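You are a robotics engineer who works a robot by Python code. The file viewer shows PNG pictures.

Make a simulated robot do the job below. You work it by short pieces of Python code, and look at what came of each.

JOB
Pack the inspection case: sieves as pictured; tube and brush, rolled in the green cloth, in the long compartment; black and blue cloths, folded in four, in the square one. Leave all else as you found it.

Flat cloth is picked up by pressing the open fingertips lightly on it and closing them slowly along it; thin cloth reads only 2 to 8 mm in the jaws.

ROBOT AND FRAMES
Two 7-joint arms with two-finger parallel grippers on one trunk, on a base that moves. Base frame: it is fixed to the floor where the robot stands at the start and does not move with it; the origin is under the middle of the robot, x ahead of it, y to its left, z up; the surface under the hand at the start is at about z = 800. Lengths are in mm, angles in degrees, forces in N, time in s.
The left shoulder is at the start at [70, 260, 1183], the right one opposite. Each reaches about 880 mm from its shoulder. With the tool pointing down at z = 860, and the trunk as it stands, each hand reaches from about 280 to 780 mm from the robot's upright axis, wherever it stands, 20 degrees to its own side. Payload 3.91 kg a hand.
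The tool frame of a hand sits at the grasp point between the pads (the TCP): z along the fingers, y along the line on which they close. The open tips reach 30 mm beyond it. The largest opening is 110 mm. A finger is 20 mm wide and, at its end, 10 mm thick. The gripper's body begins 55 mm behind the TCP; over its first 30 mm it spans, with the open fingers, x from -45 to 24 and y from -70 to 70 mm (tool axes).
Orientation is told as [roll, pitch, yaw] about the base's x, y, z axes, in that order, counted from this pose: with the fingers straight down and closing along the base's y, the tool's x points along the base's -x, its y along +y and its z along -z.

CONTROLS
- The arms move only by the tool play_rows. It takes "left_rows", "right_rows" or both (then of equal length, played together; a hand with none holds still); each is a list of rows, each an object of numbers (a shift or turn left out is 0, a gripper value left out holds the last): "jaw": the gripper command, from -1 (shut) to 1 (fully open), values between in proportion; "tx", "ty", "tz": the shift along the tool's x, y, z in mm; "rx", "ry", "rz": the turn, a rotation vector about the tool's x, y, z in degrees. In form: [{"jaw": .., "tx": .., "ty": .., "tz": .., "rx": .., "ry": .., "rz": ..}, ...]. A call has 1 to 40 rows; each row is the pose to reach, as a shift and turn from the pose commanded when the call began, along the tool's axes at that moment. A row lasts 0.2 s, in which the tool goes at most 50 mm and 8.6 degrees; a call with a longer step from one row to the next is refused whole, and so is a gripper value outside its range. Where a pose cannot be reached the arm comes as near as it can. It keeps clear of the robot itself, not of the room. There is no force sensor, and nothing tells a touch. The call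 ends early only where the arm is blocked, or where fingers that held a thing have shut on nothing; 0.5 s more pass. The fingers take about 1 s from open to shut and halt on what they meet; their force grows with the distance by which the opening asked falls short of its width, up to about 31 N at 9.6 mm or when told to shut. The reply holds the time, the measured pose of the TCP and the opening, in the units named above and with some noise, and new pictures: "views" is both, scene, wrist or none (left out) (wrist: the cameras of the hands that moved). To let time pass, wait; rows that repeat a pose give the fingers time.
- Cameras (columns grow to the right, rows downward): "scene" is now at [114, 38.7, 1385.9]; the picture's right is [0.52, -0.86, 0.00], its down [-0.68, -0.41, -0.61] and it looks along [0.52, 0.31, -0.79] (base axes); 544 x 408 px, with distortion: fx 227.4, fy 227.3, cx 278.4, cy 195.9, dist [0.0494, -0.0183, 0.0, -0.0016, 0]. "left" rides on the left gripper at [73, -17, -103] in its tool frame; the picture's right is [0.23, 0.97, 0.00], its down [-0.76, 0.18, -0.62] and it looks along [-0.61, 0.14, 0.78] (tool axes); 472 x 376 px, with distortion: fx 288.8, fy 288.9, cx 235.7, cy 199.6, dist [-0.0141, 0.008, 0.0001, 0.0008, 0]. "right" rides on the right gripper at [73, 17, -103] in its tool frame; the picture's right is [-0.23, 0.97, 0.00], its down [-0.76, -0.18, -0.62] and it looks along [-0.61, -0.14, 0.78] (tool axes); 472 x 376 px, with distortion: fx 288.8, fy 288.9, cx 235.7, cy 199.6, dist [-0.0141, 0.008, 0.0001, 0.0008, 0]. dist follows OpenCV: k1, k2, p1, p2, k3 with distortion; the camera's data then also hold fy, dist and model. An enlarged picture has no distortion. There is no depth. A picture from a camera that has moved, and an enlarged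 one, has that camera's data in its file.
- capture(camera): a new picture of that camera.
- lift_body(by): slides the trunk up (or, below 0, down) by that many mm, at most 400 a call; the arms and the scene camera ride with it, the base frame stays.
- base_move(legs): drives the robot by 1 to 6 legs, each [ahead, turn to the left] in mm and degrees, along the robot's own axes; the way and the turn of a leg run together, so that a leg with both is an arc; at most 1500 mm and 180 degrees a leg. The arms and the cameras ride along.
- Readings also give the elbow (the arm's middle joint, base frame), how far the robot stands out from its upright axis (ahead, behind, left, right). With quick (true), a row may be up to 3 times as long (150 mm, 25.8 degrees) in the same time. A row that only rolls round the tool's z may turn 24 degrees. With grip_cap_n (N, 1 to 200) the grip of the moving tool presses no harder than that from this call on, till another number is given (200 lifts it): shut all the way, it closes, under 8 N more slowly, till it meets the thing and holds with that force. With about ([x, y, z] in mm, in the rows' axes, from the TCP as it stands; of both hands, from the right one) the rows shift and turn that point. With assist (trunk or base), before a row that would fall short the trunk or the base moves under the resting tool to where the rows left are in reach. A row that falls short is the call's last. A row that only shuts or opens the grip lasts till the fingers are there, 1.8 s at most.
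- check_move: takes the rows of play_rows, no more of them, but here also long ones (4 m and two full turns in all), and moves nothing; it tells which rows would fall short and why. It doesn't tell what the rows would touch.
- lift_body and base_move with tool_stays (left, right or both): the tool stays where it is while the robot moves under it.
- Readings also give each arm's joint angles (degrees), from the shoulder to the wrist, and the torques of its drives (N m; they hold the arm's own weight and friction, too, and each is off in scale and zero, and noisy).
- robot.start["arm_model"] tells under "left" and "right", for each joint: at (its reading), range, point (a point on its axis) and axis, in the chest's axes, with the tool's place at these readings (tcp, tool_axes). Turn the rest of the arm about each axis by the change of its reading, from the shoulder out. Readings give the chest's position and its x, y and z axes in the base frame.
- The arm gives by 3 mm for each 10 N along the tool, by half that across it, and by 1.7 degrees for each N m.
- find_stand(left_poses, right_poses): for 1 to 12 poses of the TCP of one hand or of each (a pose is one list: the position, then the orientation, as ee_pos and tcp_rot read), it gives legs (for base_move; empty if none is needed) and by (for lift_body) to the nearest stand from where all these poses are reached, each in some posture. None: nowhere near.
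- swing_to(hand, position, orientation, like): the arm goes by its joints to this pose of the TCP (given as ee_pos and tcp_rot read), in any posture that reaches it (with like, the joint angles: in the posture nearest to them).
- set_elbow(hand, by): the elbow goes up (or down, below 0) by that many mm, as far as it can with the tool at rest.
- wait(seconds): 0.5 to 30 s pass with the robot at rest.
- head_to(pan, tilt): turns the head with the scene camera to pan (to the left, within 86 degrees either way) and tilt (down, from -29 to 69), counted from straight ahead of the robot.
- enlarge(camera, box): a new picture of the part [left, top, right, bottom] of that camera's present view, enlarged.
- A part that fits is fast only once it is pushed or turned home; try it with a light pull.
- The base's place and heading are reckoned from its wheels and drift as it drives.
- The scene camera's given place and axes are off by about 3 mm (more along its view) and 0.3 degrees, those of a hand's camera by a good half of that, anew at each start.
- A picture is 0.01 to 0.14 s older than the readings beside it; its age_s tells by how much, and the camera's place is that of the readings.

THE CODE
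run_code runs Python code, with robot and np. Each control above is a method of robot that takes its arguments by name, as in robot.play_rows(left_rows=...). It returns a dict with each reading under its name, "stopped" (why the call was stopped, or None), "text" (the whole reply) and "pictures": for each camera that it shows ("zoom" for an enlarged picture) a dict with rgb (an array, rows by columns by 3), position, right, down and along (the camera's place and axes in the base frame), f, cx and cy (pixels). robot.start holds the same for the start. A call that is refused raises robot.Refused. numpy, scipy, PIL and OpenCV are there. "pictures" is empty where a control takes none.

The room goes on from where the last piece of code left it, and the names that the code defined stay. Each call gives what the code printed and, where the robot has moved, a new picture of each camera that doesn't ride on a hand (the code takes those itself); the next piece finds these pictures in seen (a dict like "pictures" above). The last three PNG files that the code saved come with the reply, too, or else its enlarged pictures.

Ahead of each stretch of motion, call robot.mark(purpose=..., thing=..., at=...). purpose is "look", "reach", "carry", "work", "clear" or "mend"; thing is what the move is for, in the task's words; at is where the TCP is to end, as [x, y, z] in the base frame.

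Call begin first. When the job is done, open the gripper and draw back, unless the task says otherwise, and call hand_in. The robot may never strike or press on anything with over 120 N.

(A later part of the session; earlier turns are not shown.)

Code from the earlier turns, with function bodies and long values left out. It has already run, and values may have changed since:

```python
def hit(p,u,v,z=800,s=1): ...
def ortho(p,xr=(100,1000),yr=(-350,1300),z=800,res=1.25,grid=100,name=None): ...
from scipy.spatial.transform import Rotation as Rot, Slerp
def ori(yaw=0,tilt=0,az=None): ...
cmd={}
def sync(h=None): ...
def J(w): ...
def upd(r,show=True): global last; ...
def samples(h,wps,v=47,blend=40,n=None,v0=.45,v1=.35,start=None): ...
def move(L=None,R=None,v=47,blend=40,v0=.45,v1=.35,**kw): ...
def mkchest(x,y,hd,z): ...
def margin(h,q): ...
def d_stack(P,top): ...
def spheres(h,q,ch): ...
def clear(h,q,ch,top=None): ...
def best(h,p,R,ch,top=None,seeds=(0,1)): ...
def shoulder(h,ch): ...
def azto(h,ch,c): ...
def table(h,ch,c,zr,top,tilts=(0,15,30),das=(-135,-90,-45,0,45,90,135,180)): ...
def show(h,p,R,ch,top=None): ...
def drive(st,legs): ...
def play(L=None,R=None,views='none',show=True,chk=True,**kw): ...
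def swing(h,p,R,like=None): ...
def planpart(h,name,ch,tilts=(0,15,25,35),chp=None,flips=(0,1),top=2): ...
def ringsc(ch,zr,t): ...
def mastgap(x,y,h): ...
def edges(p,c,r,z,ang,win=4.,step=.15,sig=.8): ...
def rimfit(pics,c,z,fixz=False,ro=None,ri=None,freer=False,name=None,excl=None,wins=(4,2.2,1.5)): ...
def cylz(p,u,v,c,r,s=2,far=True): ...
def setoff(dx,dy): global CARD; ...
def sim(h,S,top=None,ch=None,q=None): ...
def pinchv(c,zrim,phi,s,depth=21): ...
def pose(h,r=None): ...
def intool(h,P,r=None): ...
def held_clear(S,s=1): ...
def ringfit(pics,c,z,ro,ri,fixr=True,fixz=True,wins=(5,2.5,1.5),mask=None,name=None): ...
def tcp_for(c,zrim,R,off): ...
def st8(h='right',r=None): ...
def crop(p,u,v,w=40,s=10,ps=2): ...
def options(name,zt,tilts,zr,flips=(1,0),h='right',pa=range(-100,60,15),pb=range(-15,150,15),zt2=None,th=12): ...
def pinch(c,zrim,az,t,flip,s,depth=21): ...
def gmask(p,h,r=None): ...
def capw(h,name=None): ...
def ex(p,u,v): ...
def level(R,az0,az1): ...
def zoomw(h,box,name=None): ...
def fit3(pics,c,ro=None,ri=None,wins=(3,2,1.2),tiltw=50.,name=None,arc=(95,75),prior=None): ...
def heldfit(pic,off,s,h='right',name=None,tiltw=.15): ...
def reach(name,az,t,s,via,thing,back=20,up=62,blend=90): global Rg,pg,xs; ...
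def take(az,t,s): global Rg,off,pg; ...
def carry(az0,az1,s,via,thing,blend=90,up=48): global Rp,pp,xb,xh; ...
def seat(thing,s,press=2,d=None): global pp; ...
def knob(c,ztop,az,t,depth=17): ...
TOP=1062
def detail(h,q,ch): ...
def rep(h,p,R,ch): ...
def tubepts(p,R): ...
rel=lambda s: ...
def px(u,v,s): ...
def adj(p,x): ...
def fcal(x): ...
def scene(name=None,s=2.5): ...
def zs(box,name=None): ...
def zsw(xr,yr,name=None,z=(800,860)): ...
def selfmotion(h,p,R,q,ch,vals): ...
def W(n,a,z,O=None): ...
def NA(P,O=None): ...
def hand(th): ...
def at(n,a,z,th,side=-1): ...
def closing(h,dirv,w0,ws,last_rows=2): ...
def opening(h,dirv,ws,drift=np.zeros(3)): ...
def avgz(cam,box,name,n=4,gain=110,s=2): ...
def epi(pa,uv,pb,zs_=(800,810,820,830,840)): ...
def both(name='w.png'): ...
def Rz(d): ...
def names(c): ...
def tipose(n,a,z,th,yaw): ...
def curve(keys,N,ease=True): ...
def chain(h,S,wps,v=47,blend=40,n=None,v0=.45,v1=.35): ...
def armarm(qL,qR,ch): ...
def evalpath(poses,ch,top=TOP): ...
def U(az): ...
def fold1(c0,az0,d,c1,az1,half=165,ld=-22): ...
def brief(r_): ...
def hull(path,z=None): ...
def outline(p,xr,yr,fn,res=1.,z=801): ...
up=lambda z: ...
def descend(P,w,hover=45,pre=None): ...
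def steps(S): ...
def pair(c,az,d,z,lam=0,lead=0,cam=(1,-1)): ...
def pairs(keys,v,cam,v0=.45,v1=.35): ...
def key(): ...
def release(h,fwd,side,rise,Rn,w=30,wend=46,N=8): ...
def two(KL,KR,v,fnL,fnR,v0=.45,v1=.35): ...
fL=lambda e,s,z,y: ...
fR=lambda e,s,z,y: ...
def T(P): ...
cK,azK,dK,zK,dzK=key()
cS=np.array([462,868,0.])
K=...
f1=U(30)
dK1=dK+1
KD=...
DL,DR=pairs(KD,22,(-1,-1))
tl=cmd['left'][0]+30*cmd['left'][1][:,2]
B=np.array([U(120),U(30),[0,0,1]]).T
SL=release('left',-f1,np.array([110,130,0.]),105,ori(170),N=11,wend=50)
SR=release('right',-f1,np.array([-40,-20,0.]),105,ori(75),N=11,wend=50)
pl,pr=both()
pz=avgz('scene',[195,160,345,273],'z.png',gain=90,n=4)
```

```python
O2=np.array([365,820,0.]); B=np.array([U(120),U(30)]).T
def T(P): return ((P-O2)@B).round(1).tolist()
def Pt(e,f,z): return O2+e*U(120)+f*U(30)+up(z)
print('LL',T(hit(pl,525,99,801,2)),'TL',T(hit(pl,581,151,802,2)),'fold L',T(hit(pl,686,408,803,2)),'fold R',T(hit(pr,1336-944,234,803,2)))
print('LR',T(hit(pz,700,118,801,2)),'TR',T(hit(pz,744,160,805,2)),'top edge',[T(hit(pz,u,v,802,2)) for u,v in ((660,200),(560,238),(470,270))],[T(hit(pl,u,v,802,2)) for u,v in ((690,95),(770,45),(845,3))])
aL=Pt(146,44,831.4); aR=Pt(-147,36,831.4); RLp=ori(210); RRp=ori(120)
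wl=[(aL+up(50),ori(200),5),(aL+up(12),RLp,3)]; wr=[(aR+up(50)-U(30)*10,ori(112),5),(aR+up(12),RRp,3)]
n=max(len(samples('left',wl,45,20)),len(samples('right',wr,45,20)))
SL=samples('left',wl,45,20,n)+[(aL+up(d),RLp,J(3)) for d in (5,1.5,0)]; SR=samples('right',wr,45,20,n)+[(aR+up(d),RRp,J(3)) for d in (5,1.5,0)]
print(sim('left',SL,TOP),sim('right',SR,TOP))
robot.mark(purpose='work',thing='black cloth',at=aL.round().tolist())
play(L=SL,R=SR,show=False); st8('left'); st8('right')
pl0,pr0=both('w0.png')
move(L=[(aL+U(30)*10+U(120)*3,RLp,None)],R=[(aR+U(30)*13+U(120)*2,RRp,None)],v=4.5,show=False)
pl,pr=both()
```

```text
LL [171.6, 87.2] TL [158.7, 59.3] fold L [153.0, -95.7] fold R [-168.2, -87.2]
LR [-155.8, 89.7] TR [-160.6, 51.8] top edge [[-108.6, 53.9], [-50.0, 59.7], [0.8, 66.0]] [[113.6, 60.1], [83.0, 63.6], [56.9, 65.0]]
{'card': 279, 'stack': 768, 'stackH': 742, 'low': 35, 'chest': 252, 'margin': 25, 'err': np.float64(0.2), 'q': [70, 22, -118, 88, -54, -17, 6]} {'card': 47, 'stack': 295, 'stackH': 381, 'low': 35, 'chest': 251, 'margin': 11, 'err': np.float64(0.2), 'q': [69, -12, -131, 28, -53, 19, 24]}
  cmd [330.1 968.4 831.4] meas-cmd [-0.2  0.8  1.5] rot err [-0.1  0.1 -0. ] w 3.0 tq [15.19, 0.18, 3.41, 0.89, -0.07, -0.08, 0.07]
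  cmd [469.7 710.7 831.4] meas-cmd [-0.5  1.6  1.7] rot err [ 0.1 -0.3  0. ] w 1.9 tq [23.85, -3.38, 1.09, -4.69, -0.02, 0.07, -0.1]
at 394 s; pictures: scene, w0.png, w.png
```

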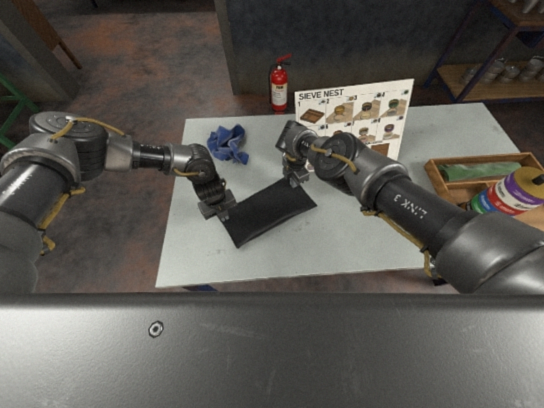

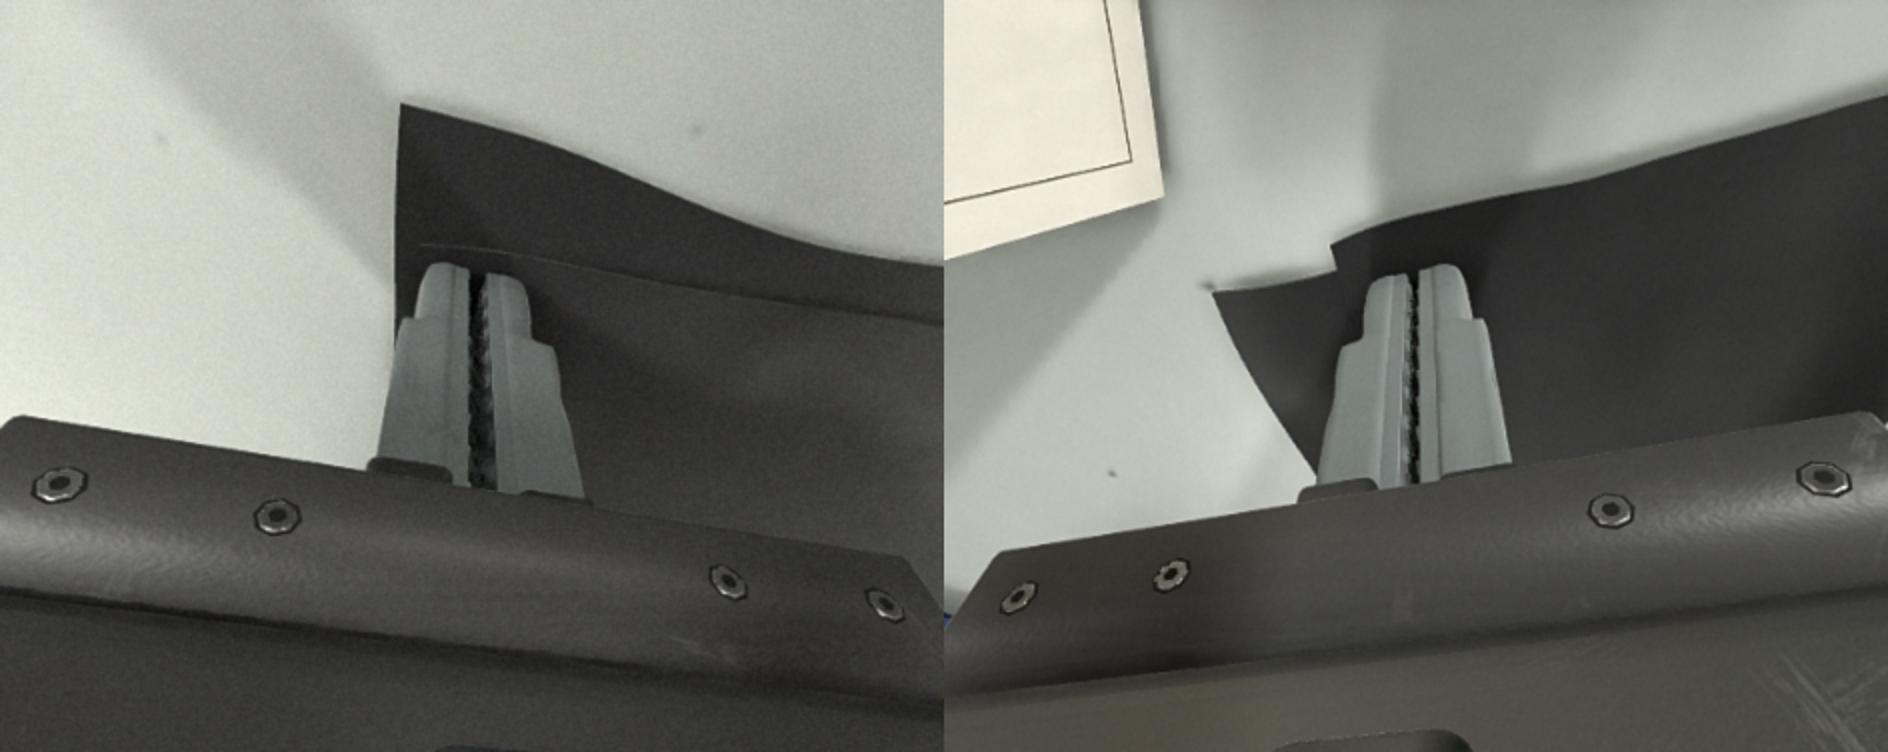

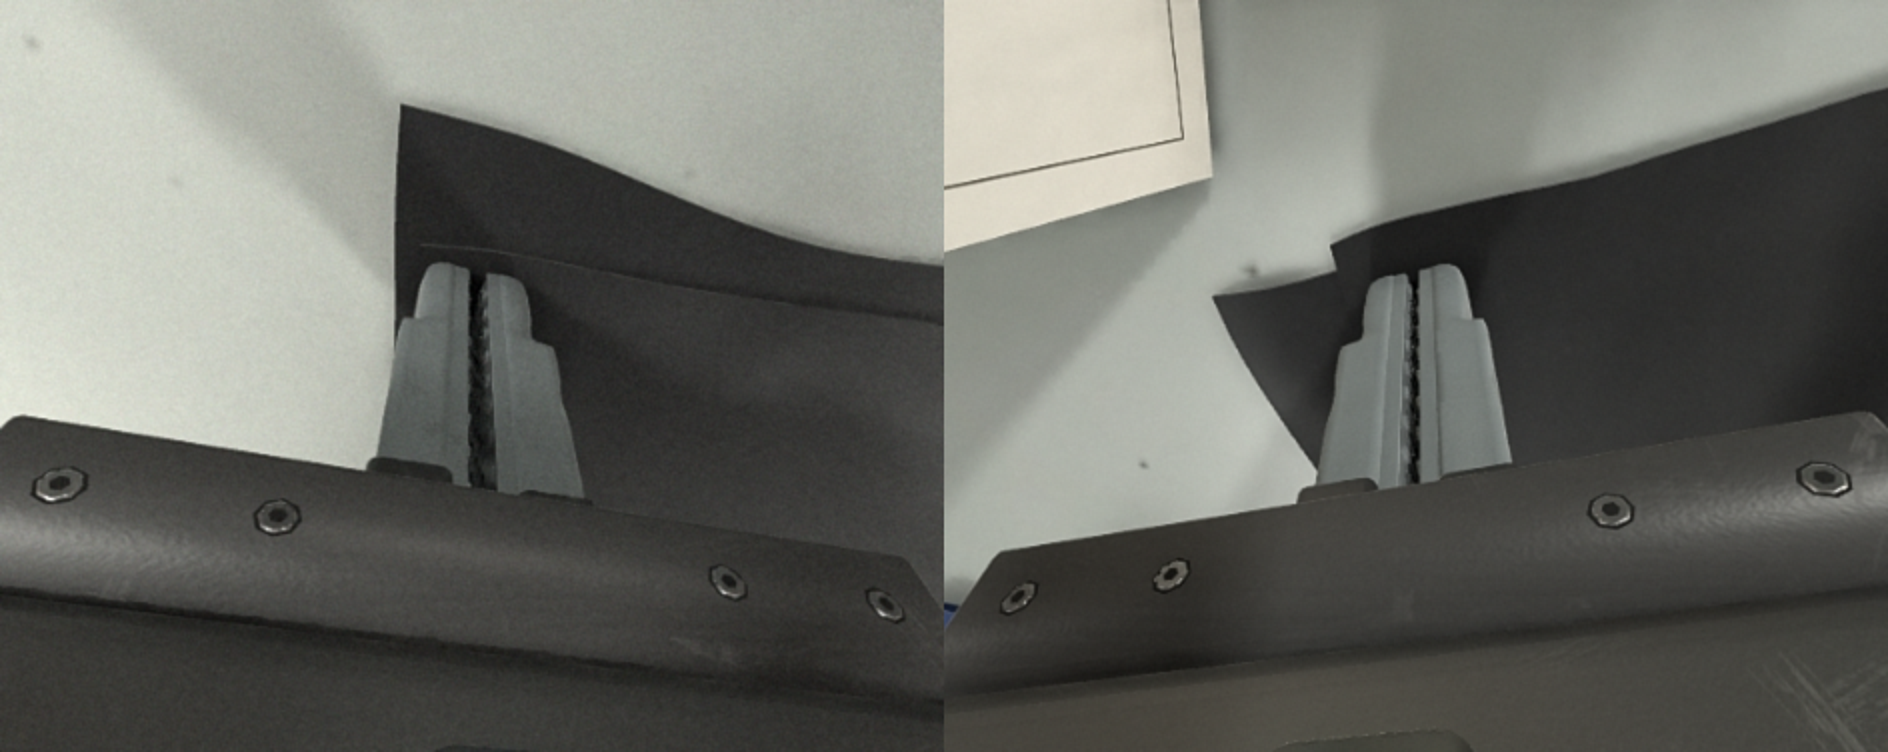

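```python
LL=hit(pl,401,103,801,2); LR=hit(pr,1212-944,297,801,2); print(T(LL),T(LR),LL.round(1),LR.round(1))
print('low edge L',[T(hit(pl,u,v,801,2)) for u,v in ((500,128),(580,156),(660,189))],'top edge L',[T(hit(pl,u,v,802,2)) for u,v in ((422,244),(520,256),(600,271))],'low edge R',[T(hit(pr,u-944,v,801,2)) for u,v in ((1240,360),(1280,422),(1315,472))])
def cpair(c,az,d,z,ys=(90,-90),tilt=0):
    "corner grips on an edge (centre c, heading az from right to left); ys: yaw of each hand from az; tilt>0: wrists lean to az-90"
    e=U(az); out=[]
    for s,y in zip((1,-1),ys):
        R=Rot.from_rotvec(e*np.radians(tilt)).as_matrix()@ori(az+y); out.append((np.array([c[0],c[1],z])+s*e*d/2-30*R[:,2],R))
    return out
cE=(LL+LR)/2*[1,1,0]-6*U(30); cH=np.array([440,863,0.])
for ys in ((90,-90),(90,90)):
  for z in (1369,1320,1290):
    P=[cpair(cE,120,270,800,ys),cpair(cE-30*U(30),120,240,950,ys),cpair(cH,120,240,1140,ys),cpair(cH-80*U(30),120,240,1020,ys),cpair(cH-185*U(30),120,240,920,ys),cpair(cH-100*U(30),120,240,888,ys),cpair(cH-10*U(30),120,240,802,ys)]
    print(ys,z,brief(evalpath(P,mkchest(-122.8,780.4,-0.2,z))))
```

```text
[174.0, 95.4] [-156.0, 101.4] [ 360.7 1018.4  801. ] [530.9 735.6 801. ]
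low edge L [[152.3, 95.4], [133.3, 93.8], [112.8, 91.1]] top edge L [[164.1, 65.8], [139.9, 68.2], [119.2, 68.9]] low edge R [[-135.7, 102.5], [-111.2, 99.9], [-87.9, 96.7]]
(90, -90) 1369 None
(90, -90) 1320 None
(90, -90) 1290 None
(90, 90) 1369 None
(90, 90) 1320 None
(90, 90) 1290 None
at 394 s; pictures: none, as the robot has not moved
```

```python
def each(P,ch):
    for k,PP in enumerate(P):
        o=[]
        for i,h in enumerate(('left','right')):
            b=best(h,*PP[i],ch,TOP); o.append(None if b[1] is None else (round(margin(h,b[1]).min()),b[1].round().astype(int).tolist(),round(b[2]['card']),round(b[2]['chest'])))
        print('  ',k,PP[0][0].round(),PP[1][0].round(),o)
for ys in ((90,-90),(90,90)):
  for z in (1369,1310):
    P=[cpair(cE,120,270,800,ys),cpair(cE-30*U(30),120,240,950,ys),cpair(cH,120,240,1140,ys),cpair(cH-80*U(30),120,240,1020,ys),cpair(cH-185*U(30),120,240,920,ys),cpair(cH-10*U(30),120,240,802,ys)]
    print(ys,z); each(P,mkchest(-122.8,780.4,-0.2,z))
```

```text
(90, -90) 1369
   0 [373. 991. 830.] [508. 757. 830.] [(25, [67, 24, -108, 78, -59, -15, -6], 273, 278), None]
   1 [355. 963. 980.] [475. 755. 980.] [(21, [90, 23, -118, 104, -63, -6, 19], 304, 275), (15, [86, -8, -116, 51, -67, 12, 122], 112, 282)]
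   2 [ 380.  967. 1170.] [ 500.  759. 1170.] [(20, [118, 23, -121, 109, -64, 18, 23], 358, 268), (13, [109, -10, -126, 55, -67, 38, 127], 201, 268)]
   3 [ 311.  927. 1050.] [ 431.  719. 1050.] [(21, [101, 19, -119, 118, -63, -2, 37], 344, 229), (18, [97, 3, -116, 81, -66, 11, 138], 188, 281)]
   4 [220. 874. 950.] [340. 667. 950.] [(20, [85, 7, -122, 121, -64, -20, 51], 356, 138), (19, [84, 13, -115, 99, -65, -9, 144], 224, 225)]
   5 [371. 962. 832.] [491. 754. 832.] [(25, [67, 20, -109, 78, -59, -15, -3], 250, 272), None]
(90, -90) 1310
   0 [373. 991. 830.] [508. 757. 830.] [(23, [76, 26, -112, 89, -61, -12, 3], 273, 292), None]
   1 [355. 963. 980.] [475. 755. 980.] [(21, [99, 24, -119, 110, -63, 0, 24], 304, 275), (17, [94, -6, -118, 59, -67, 17, 128], 112, 284)]
   2 [ 380.  967. 1170.] [ 500.  759. 1170.] [(20, [126, 23, -121, 109, -64, 26, 23], 358, 260), (11, [116, -12, -130, 54, -67, 47, 127], 201, 258)]
   3 [ 311.  927. 1050.] [ 431.  719. 1050.] [(22, [110, 19, -118, 122, -62, 5, 40], 344, 229), (19, [105, 3, -117, 84, -65, 18, 141], 188, 273)]
   4 [220. 874. 950.] [340. 667. 950.] [(16, [95, 6, -120, 128, -63, -14, 57], 356, 138), (19, [93, 14, -116, 106, -65, -3, 150], 224, 225)]
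   5 [371. 962. 832.] [491. 754. 832.] [(22, [76, 22, -113, 88, -62, -12, 6], 250, 286), (4, [74, -19, -141, 24, -52, 32, 121], 26, 251)]
(90, 90) 1369
   0 [373. 991. 830.] [508. 757. 830.] [(25, [67, 24, -108, 78, -59, -15, -6], 273, 278), None]
   1 [355. 963. 980.] [475. 755. 980.] [(21, [90, 23, -118, 104, -63, -6, 19], 304, 275), (15, [86, -8, -118, 51, -66, 13, -57], 114, 281)]
   2 [ 380.  967. 1170.] [ 500.  759. 1170.] [(20, [118, 23, -121, 109, -64, 18, 23], 358, 268), (12, [110, -11, -127, 56, -66, 39, -52], 212, 267)]
   3 [ 311.  927. 1050.] [ 431.  719. 1050.] [(21, [101, 19, -119, 118, -63, -2, 37], 344, 229), (20, [98, 3, -118, 81, -64, 12, -41], 176, 280)]
   4 [220. 874. 950.] [340. 667. 950.] [(20, [85, 7, -122, 121, -64, -20, 51], 356, 138), (21, [86, 13, -117, 99, -63, -9, -35], 208, 259)]
   5 [371. 962. 832.] [491. 754. 832.] [(25, [67, 20, -109, 78, -59, -15, -3], 250, 272), None]
(90, 90) 1310
   0 [373. 991. 830.] [508. 757. 830.] [(23, [76, 26, -112, 89, -61, -12, 3], 273, 292), None]
   1 [355. 963. 980.] [475. 755. 980.] [(21, [99, 24, -119, 110, -63, 0, 24], 304, 275), (16, [95, -7, -120, 60, -66, 19, -51], 114, 283)]
   2 [ 380.  967. 1170.] [ 500.  759. 1170.] [(20, [126, 23, -121, 109, -64, 26, 23], 358, 260), (11, [117, -12, -131, 55, -65, 47, -52], 212, 257)]
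   3 [ 311.  927. 1050.] [ 431.  719. 1050.] [(22, [110, 19, -118, 122, -62, 5, 40], 344, 229), (21, [106, 3, -119, 85, -63, 19, -38], 176, 271)]
   4 [220. 874. 950.] [340. 667. 950.] [(16, [95, 6, -120, 128, -63, -14, 57], 356, 138), (21, [95, 13, -118, 106, -63, -3, -29], 208, 259)]
   5 [371. 962. 832.] [491. 754. 832.] [(22, [76, 22, -113, 88, -62, -12, 6], 250, 286), (4, [75, -19, -142, 25, -52, 32, -58], 41, 251)]
at 394 s; pictures: none, as the robot has not moved
```

```python
aL,RLp=cmd['left']; aR,RRp=cmd['right']
bL=aL-U(30)*8; bR=aR-U(27)*42
robot.mark(purpose='work',thing='black cloth',at=bR.round().tolist())
SL=samples('left',[(bL,RLp,None)],12,5,n=5); SR=samples('right',[(bR,RRp,None)],12,5,n=5)
hL=np.array([366,985,925.]); hR=np.array([466,745,925.])
SL=chain('left',SL,[(bL+up(25),RLp,8),(hL,ori(203),35)],45,12,n=14); SR=chain('right',SR,[(bR+up(25),RRp,8),(bR+up(70),ori(135),20),(hR,ori(203),35)],45,12,n=14)
print(sim('left',SL,TOP),sim('right',SR,TOP),steps(SR))
play(L=SL,R=SR,show=False)
robot.mark(purpose='reach',thing='black cloth',at=[366,985,865])
r=robot.lift_body(by=-60); upd(r,True); sync()
pl,pr=both()
```

```text
{'card': 281, 'stack': 771, 'stackH': 746, 'low': 35, 'chest': 253, 'margin': 22, 'err': np.float64(0.1), 'q': [82, 25, -116, 95, -62, -10, 2]} {'card': 45, 'stack': 393, 'stackH': 462, 'low': 35, 'chest': 245, 'margin': 6, 'err': np.float64(0.2), 'q': [87, -11, -141, 56, -44, 23, -35]} [11, 12, 9, 4, 18, 23, 21, 10, 6, 6, 6, 6, 6, 6, 6, 6, 4, 2]
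t 399.2 stopped None
  left [365.6, 986.2, 865.6] [0.3, 0.1, -156.7] w 34.4 elb [295.0, 1179.0, 1247.0] q [82.1, 25.6, -115.9, 95.9, -61.2, -10.1, 2.6]
  right [465.8, 746.2, 866.1] [0.0, -0.1, -156.9] w 33.7 elb [312.0, 600.0, 1243.0] q [82.7, -8.4, -125.8, 51.0, -57.7, 15.0, -47.1]
  chest [-123.3, 780.5, 1308.5] base [-124.2, 782.1, -0.2]
at 399 s; pictures: scene, w.png
```

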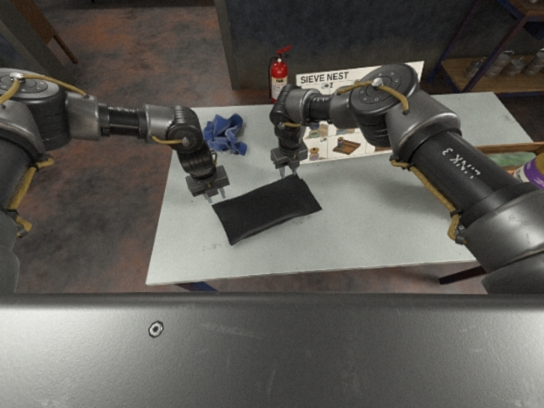

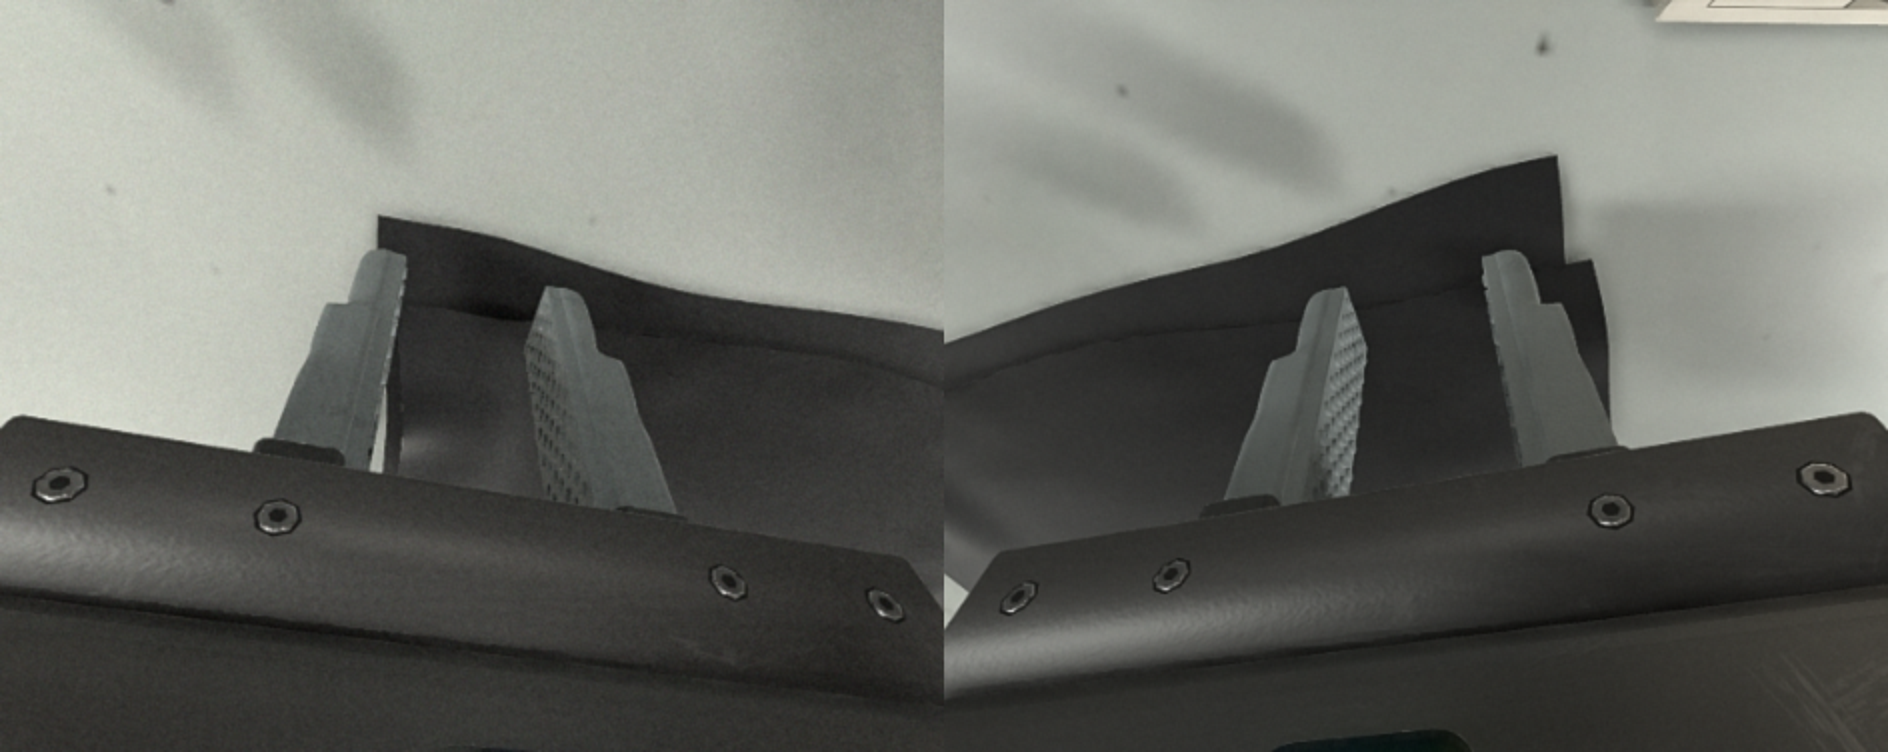

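```python
LL=hit(pl,378,215,801,2); Le=hit(pl,560,257,801,2); LR=hit(pr,1557-944,155,801,2); Re=hit(pr,1380-944,210,801,2)
azL=np.degrees(np.arctan2(*(LL-Le)[[1,0]])); azR=np.degrees(np.arctan2(*(Re-LR)[[1,0]])); print(LL.round(1),Le.round(1),azL,LR.round(1),Re.round(1),azR)
print('strip L',((hit(pl,600,335,802,2)-LL)@np.array([U(azL),U(azL-90)]).T).round(1),((hit(pl,470,314,802,2)-LL)@np.array([U(azL),U(azL-90)]).T).round(1))
pLp=LL-30.5*U(azL)-5*U(azL-90); pRp=LR+30.5*U(azR)-5*U(azR-90); pLp[2]=pRp[2]=829.8
RLp=ori(azL+90); RRp=ori(azR+90)
wl=[(pLp+up(10),RLp,35),(pLp,RLp,35)]; wr=[(pRp+up(10),RRp,35),(pRp,RRp,35)]
print(sim('right',samples('right',wr),TOP))
robot.mark(purpose='reach',thing='black cloth',at=pLp.round().tolist())
move(L=wl,R=wr,v=14,blend=4,v1=.22,show=False); st8('left'); st8('right')
ws=[32,29,26,22,18,14,10,6,0]
play(L=closing('left',-U(azL),35,ws),R=closing('right',U(azR),35,ws))
pl,pr=both()
```

```text
[ 357.9 1013.8  801. ] [380.  961.6 801. ] 112.83190347108219 [499.3 713.  801. ] [475.1 759.5 801. ] 117.47443404756339
strip L [-78.9 -23.2] [-34.2 -25.6]
{'card': 39, 'stack': 438, 'stackH': 526, 'low': 34, 'chest': 267, 'margin': 11, 'err': np.float64(0.0), 'q': [77, -12, -132, 38, -54, 21, -56]}
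  cmd [365.2 983.8 829.8] meas-cmd [-0.2 -0.4  2.1] rot err [ 0.2  0.1 -0.1] w 34.0 tq [14.97, 0.24, 3.87, 0.73, 0.18, -0.09, 0.06]
  cmd [480.8 737.8 829.8] meas-cmd [-0.6  0.2  2.1] rot err [-0.1 -0.3 -0.2] w 33.7 tq [23.42, -3.36, 1.27, -4.69, -0.05, 0.04, -0.12]
t 402.8 stopped None
  left [370.4, 969.2, 831.9] [0.0, 0.1, -157.4] w 0.0 elb [298.0, 1154.0, 1221.0] q [78.1, 21.6, -116.4, 88.9, -59.0, -10.6, -0.4]
  right [473.7, 751.1, 831.9] [0.3, 0.3, -152.6] w 0.0 elb [296.0, 630.0, 1206.0] q [76.6, -13.2, -128.7, 37.1, -56.5, 18.1, -57.0]
  chest [-124.4, 780.3, 1309.0] base [-124.2, 782.1, -0.2]
at 403 s; pictures: scene, w.png
```

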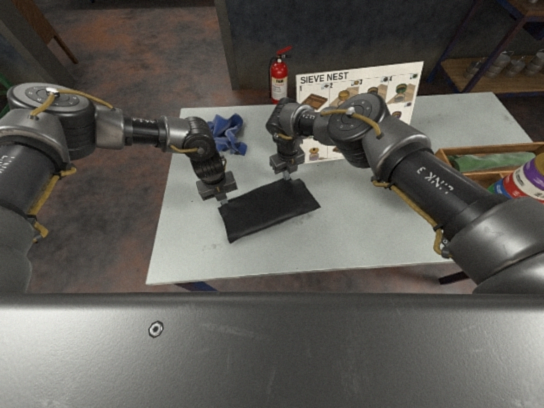

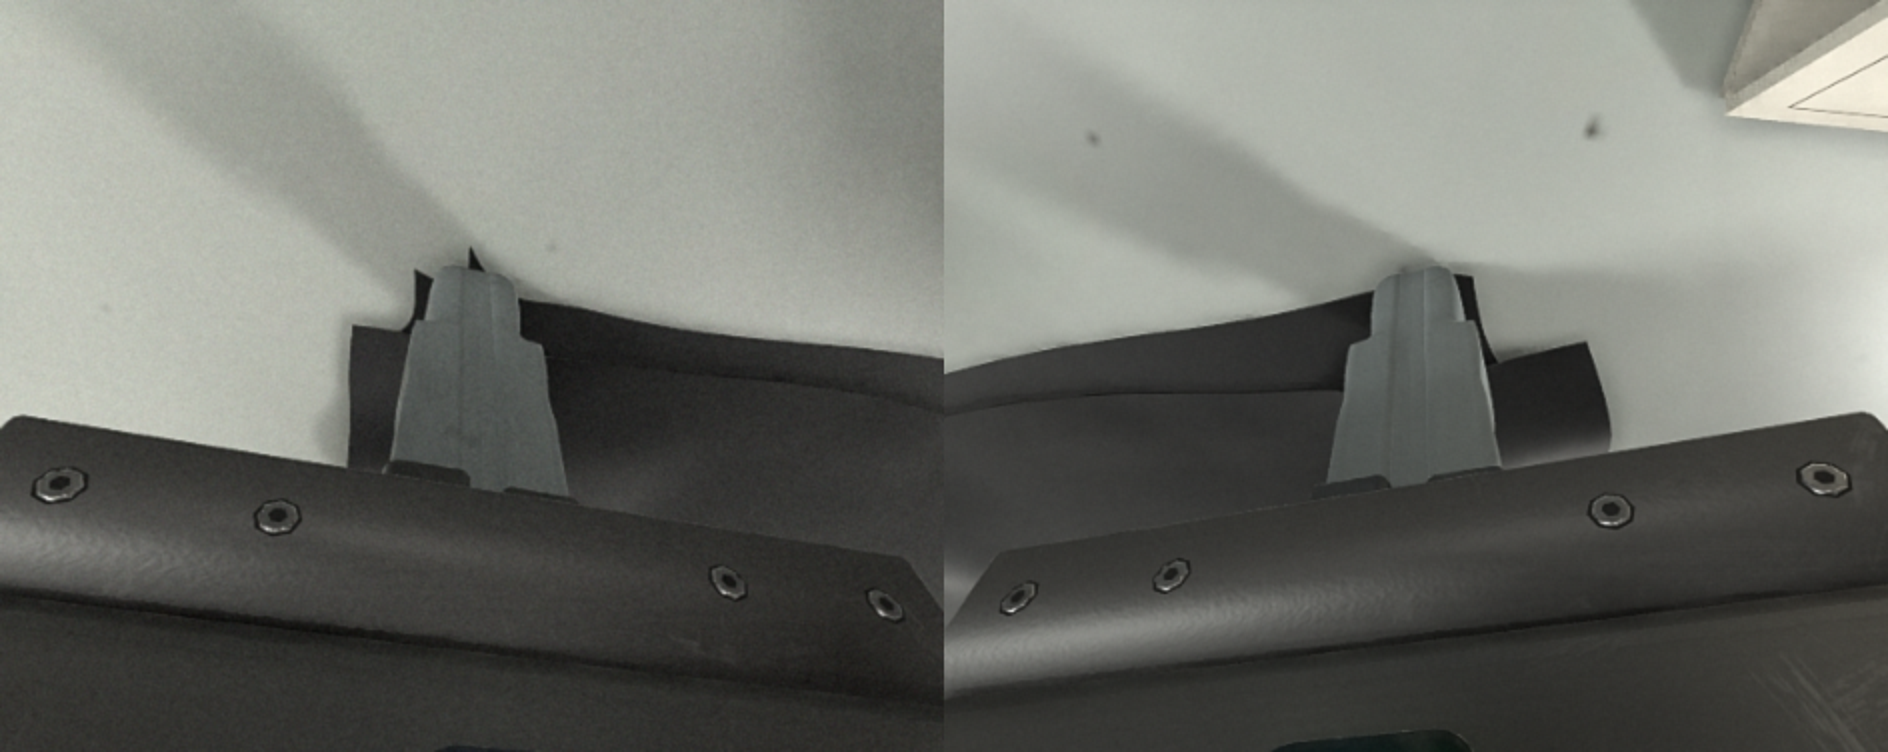

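```python
pl_,pr_=cmd['left'][0].copy(),cmd['right'][0].copy()
robot.mark(purpose='mend',thing='black cloth',at=pl_.round().tolist())
play(L=[(pl_+U(azL)*(w-3)/2+up(dz),RLp,J(w)) for w,dz in ((8,.5),(14,1),(16,1))],R=[(pr_-U(azR)*(w-3)/2+up(dz),RRp,J(w)) for w,dz in ((8,.5),(14,1),(16,1))])
zl=avgz('left',[160,90,320,217],'zl.png',gain=90,n=3); zr=avgz('right',[160,90,320,217],'zr.png',gain=90,n=3)
```

```text
t 404.3 stopped None
  left [369.0, 973.8, 831.9] [0.0, -0.2, -157.4] w 15.9 elb [297.0, 1159.0, 1221.0] q [78.1, 22.4, -116.5, 89.4, -58.9, -10.5, -0.8]
  right [476.8, 746.1, 831.9] [0.1, 0.0, -152.5] w 14.1 elb [296.0, 629.0, 1206.0] q [76.6, -13.0, -129.3, 36.2, -56.5, 19.3, -57.9]
  chest [-123.8, 780.4, 1309.0] base [-124.2, 782.1, -0.2]
at 404 s; pictures: scene, zl.png, zr.png
```

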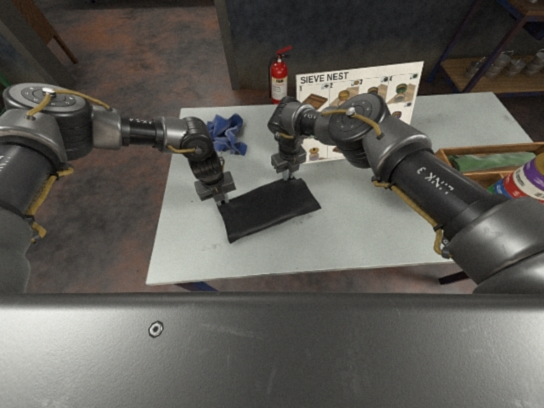

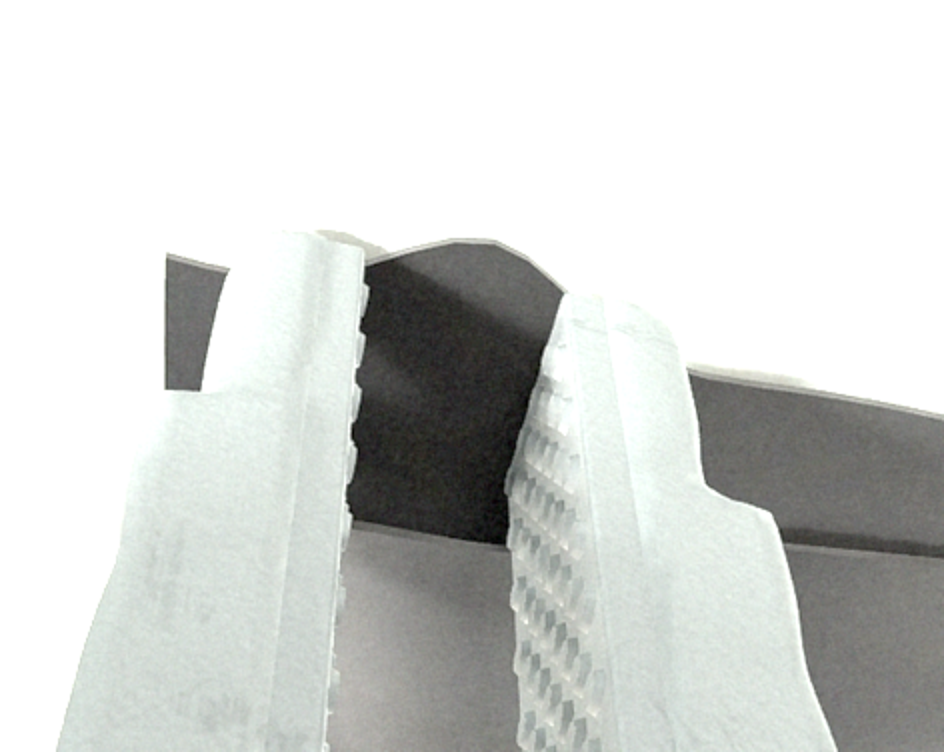

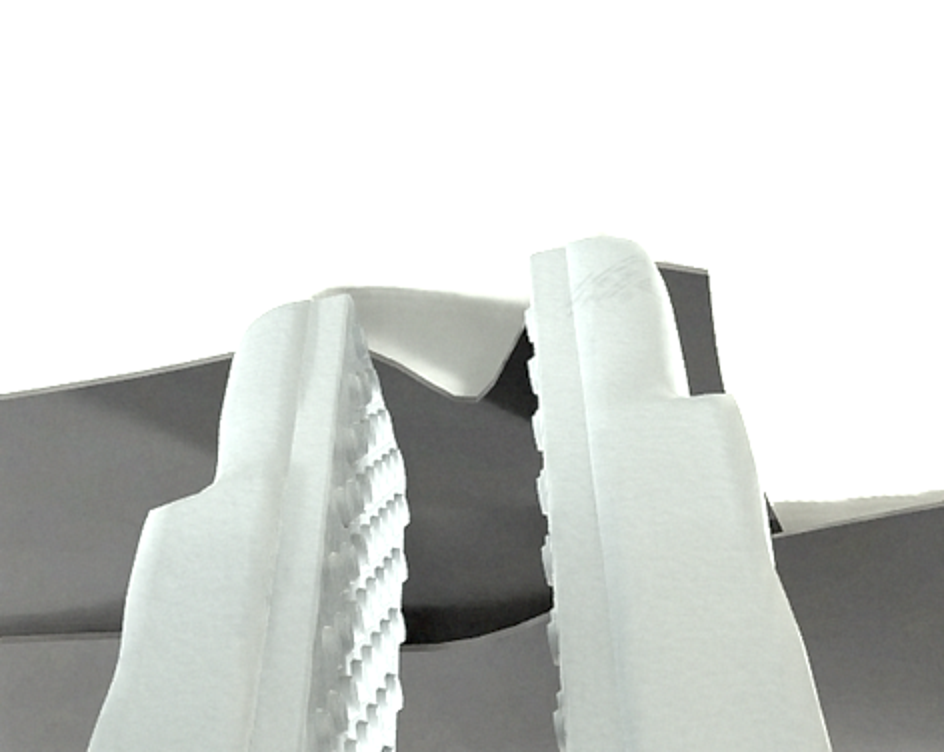

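```python
import inspect
print(st8('left'),st8('right'))
pl,pr=both('/tmp/b.png')
p=scene('/tmp/s.png',2)
```

```text
  cmd [368.9 975.  830.8] meas-cmd [ 0.1 -1.2  1.1] rot err [-0.1  0.2 -0.2] w 15.9 tq [15.71, 0.63, 3.78, 0.52, -0.28, -0.13, 0.09]
  cmd [476.4 746.2 830.8] meas-cmd [ 0.4 -0.1  1.1] rot err [-0.1 -0.   0. ] w 14.1 tq [23.86, -2.2, 1.27, -4.17, -0.12, -0.18, -0.07]
None None
at 404 s; pictures: b.png, s.png
```

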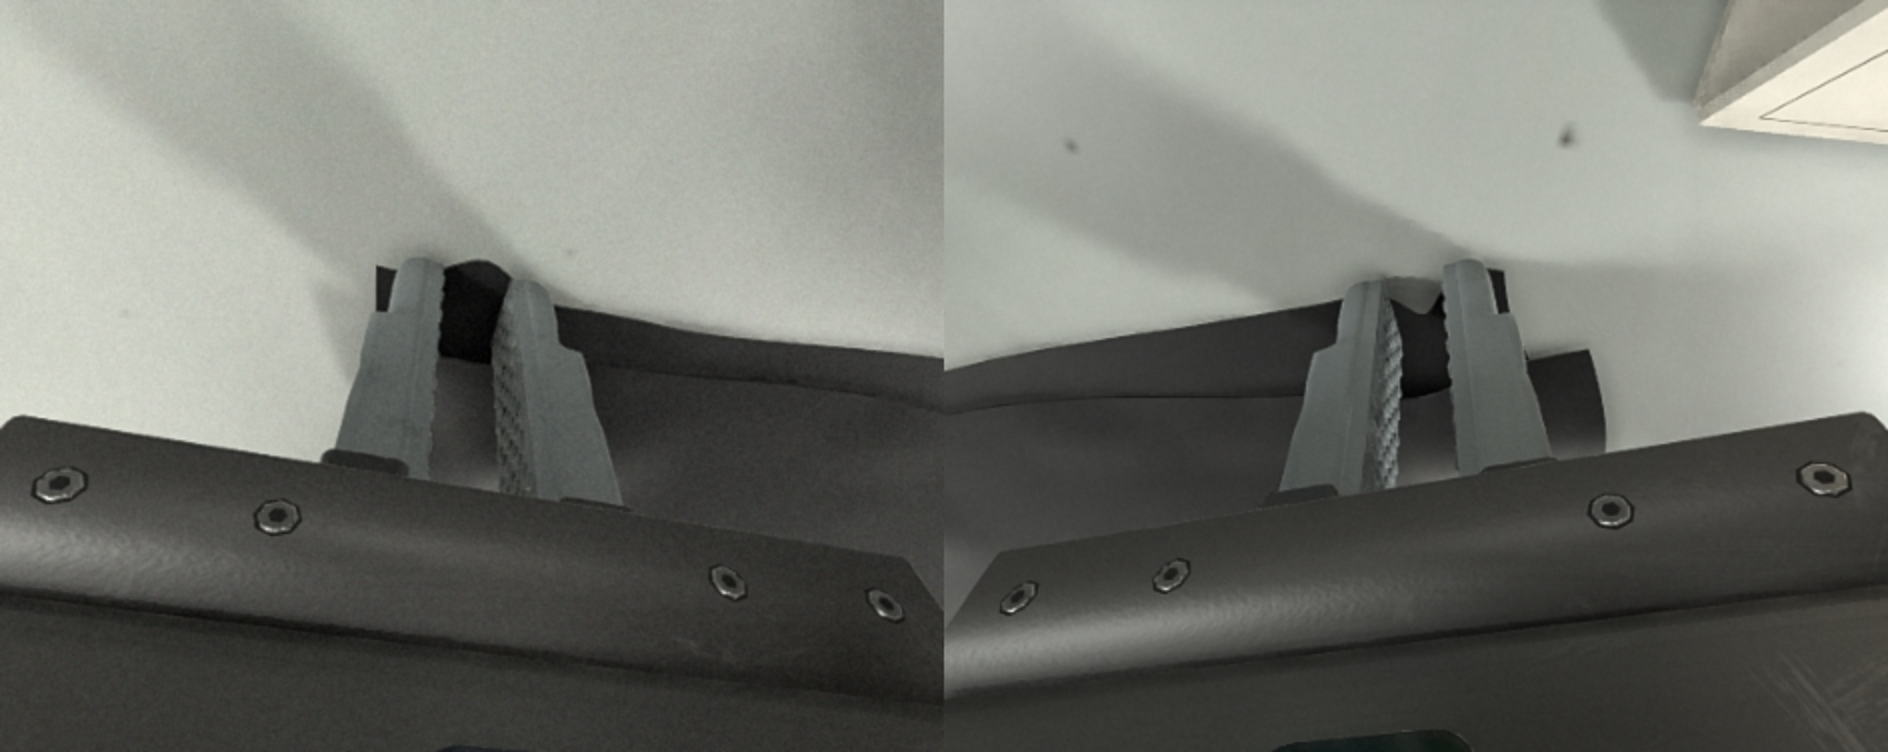

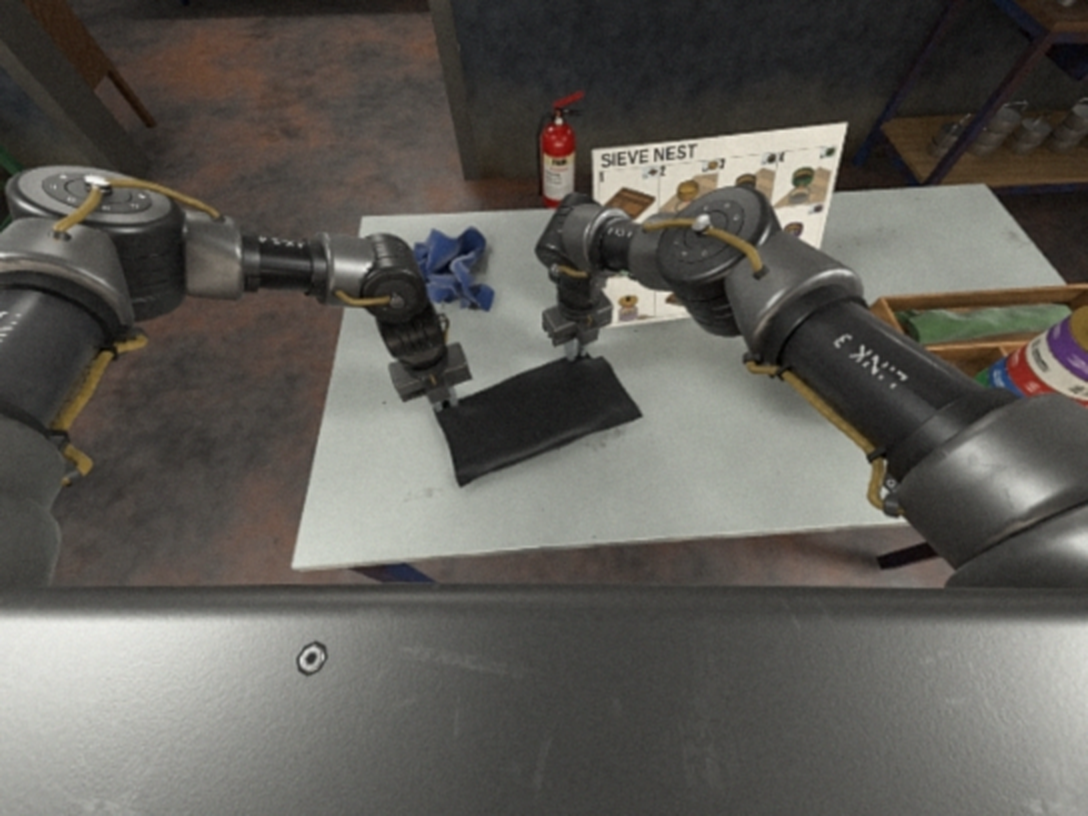

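```python
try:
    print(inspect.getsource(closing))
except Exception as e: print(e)
import dis
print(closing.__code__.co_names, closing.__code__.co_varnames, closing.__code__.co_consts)
r=closing('left',-U(azL),16,[12,8,4,0])
for x in r: print(np.round(x[0],1),x[2])
a=avgz('left',[170,100,310,212],'/tmp/zl.png',4,160)
b=avgz('right',[190,100,330,212],'/tmp/zr.png',4,160)
```

```text
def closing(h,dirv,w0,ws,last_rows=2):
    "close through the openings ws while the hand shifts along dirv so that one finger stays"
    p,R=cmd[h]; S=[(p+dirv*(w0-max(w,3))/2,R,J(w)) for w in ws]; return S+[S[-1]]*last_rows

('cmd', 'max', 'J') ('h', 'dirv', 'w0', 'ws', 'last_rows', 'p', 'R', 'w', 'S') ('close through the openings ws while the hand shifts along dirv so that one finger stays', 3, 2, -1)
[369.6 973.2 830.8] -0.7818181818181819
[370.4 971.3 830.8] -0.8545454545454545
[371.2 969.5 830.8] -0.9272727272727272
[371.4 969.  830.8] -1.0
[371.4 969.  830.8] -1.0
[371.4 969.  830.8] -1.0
at 404 s; pictures: zl.png, zr.png
```

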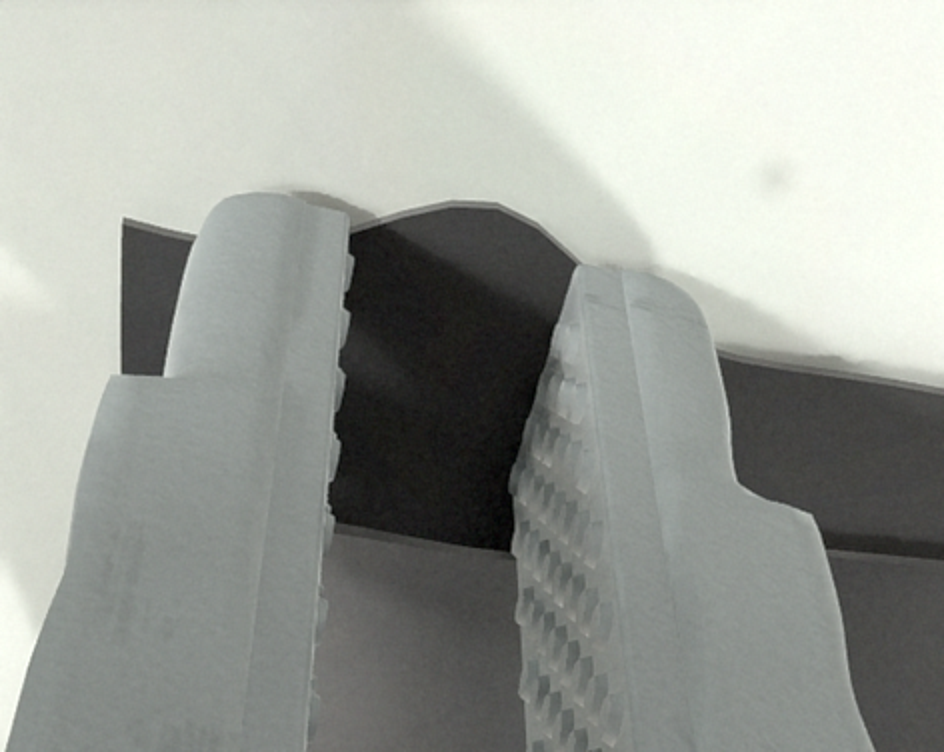

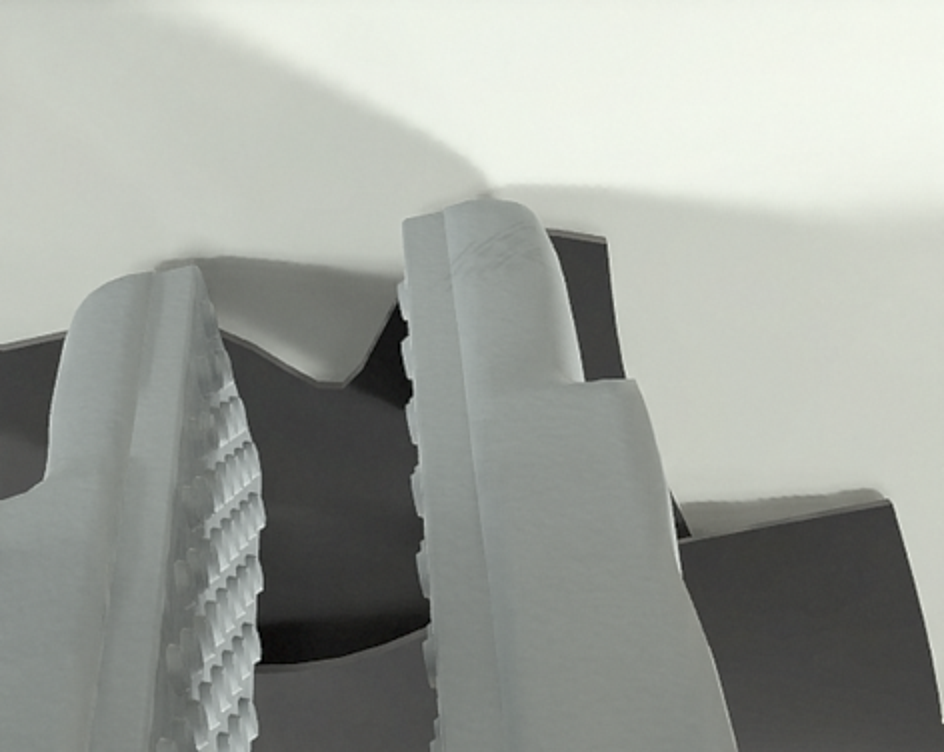

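```python
robot.mark(purpose='mend',thing='black cloth',at=[366,980,837])
p,R=cmd['left']
SL=[(p+up(3),R,J(16)),(p+up(6),R,J(18)),(p+up(7)+U(azL)*3,R,J(34)),(p+up(7)+U(azL)*6,R,J(48))]
SL+= [SL[-1]]*3
SR=closing('right',U(azR),14,[11,8,5,2,0],2)
r=play(L=SL,R=SR)
a=avgz('left',[130,80,350,256],'/tmp/zl.png',3,160)
b=avgz('right',[190,100,330,212],'/tmp/zr.png',3,160)
```

```text
t 410.9 stopped None
  left [366.1, 980.2, 837.4] [-0.4, 0.0, -157.4] w 48.5 elb [296.0, 1165.0, 1226.0] q [78.7, 23.4, -116.4, 91.1, -59.6, -10.9, -0.2]
  right [474.7, 750.8, 831.9] [0.2, 0.0, -152.5] w 1.1 elb [295.0, 631.0, 1206.0] q [76.6, -13.4, -129.1, 36.5, -56.7, 18.8, -57.4]
  chest [-123.4, 780.4, 1309.0] base [-124.2, 782.1, -0.2]
at 411 s; pictures: scene, zl.png, zr.png
```

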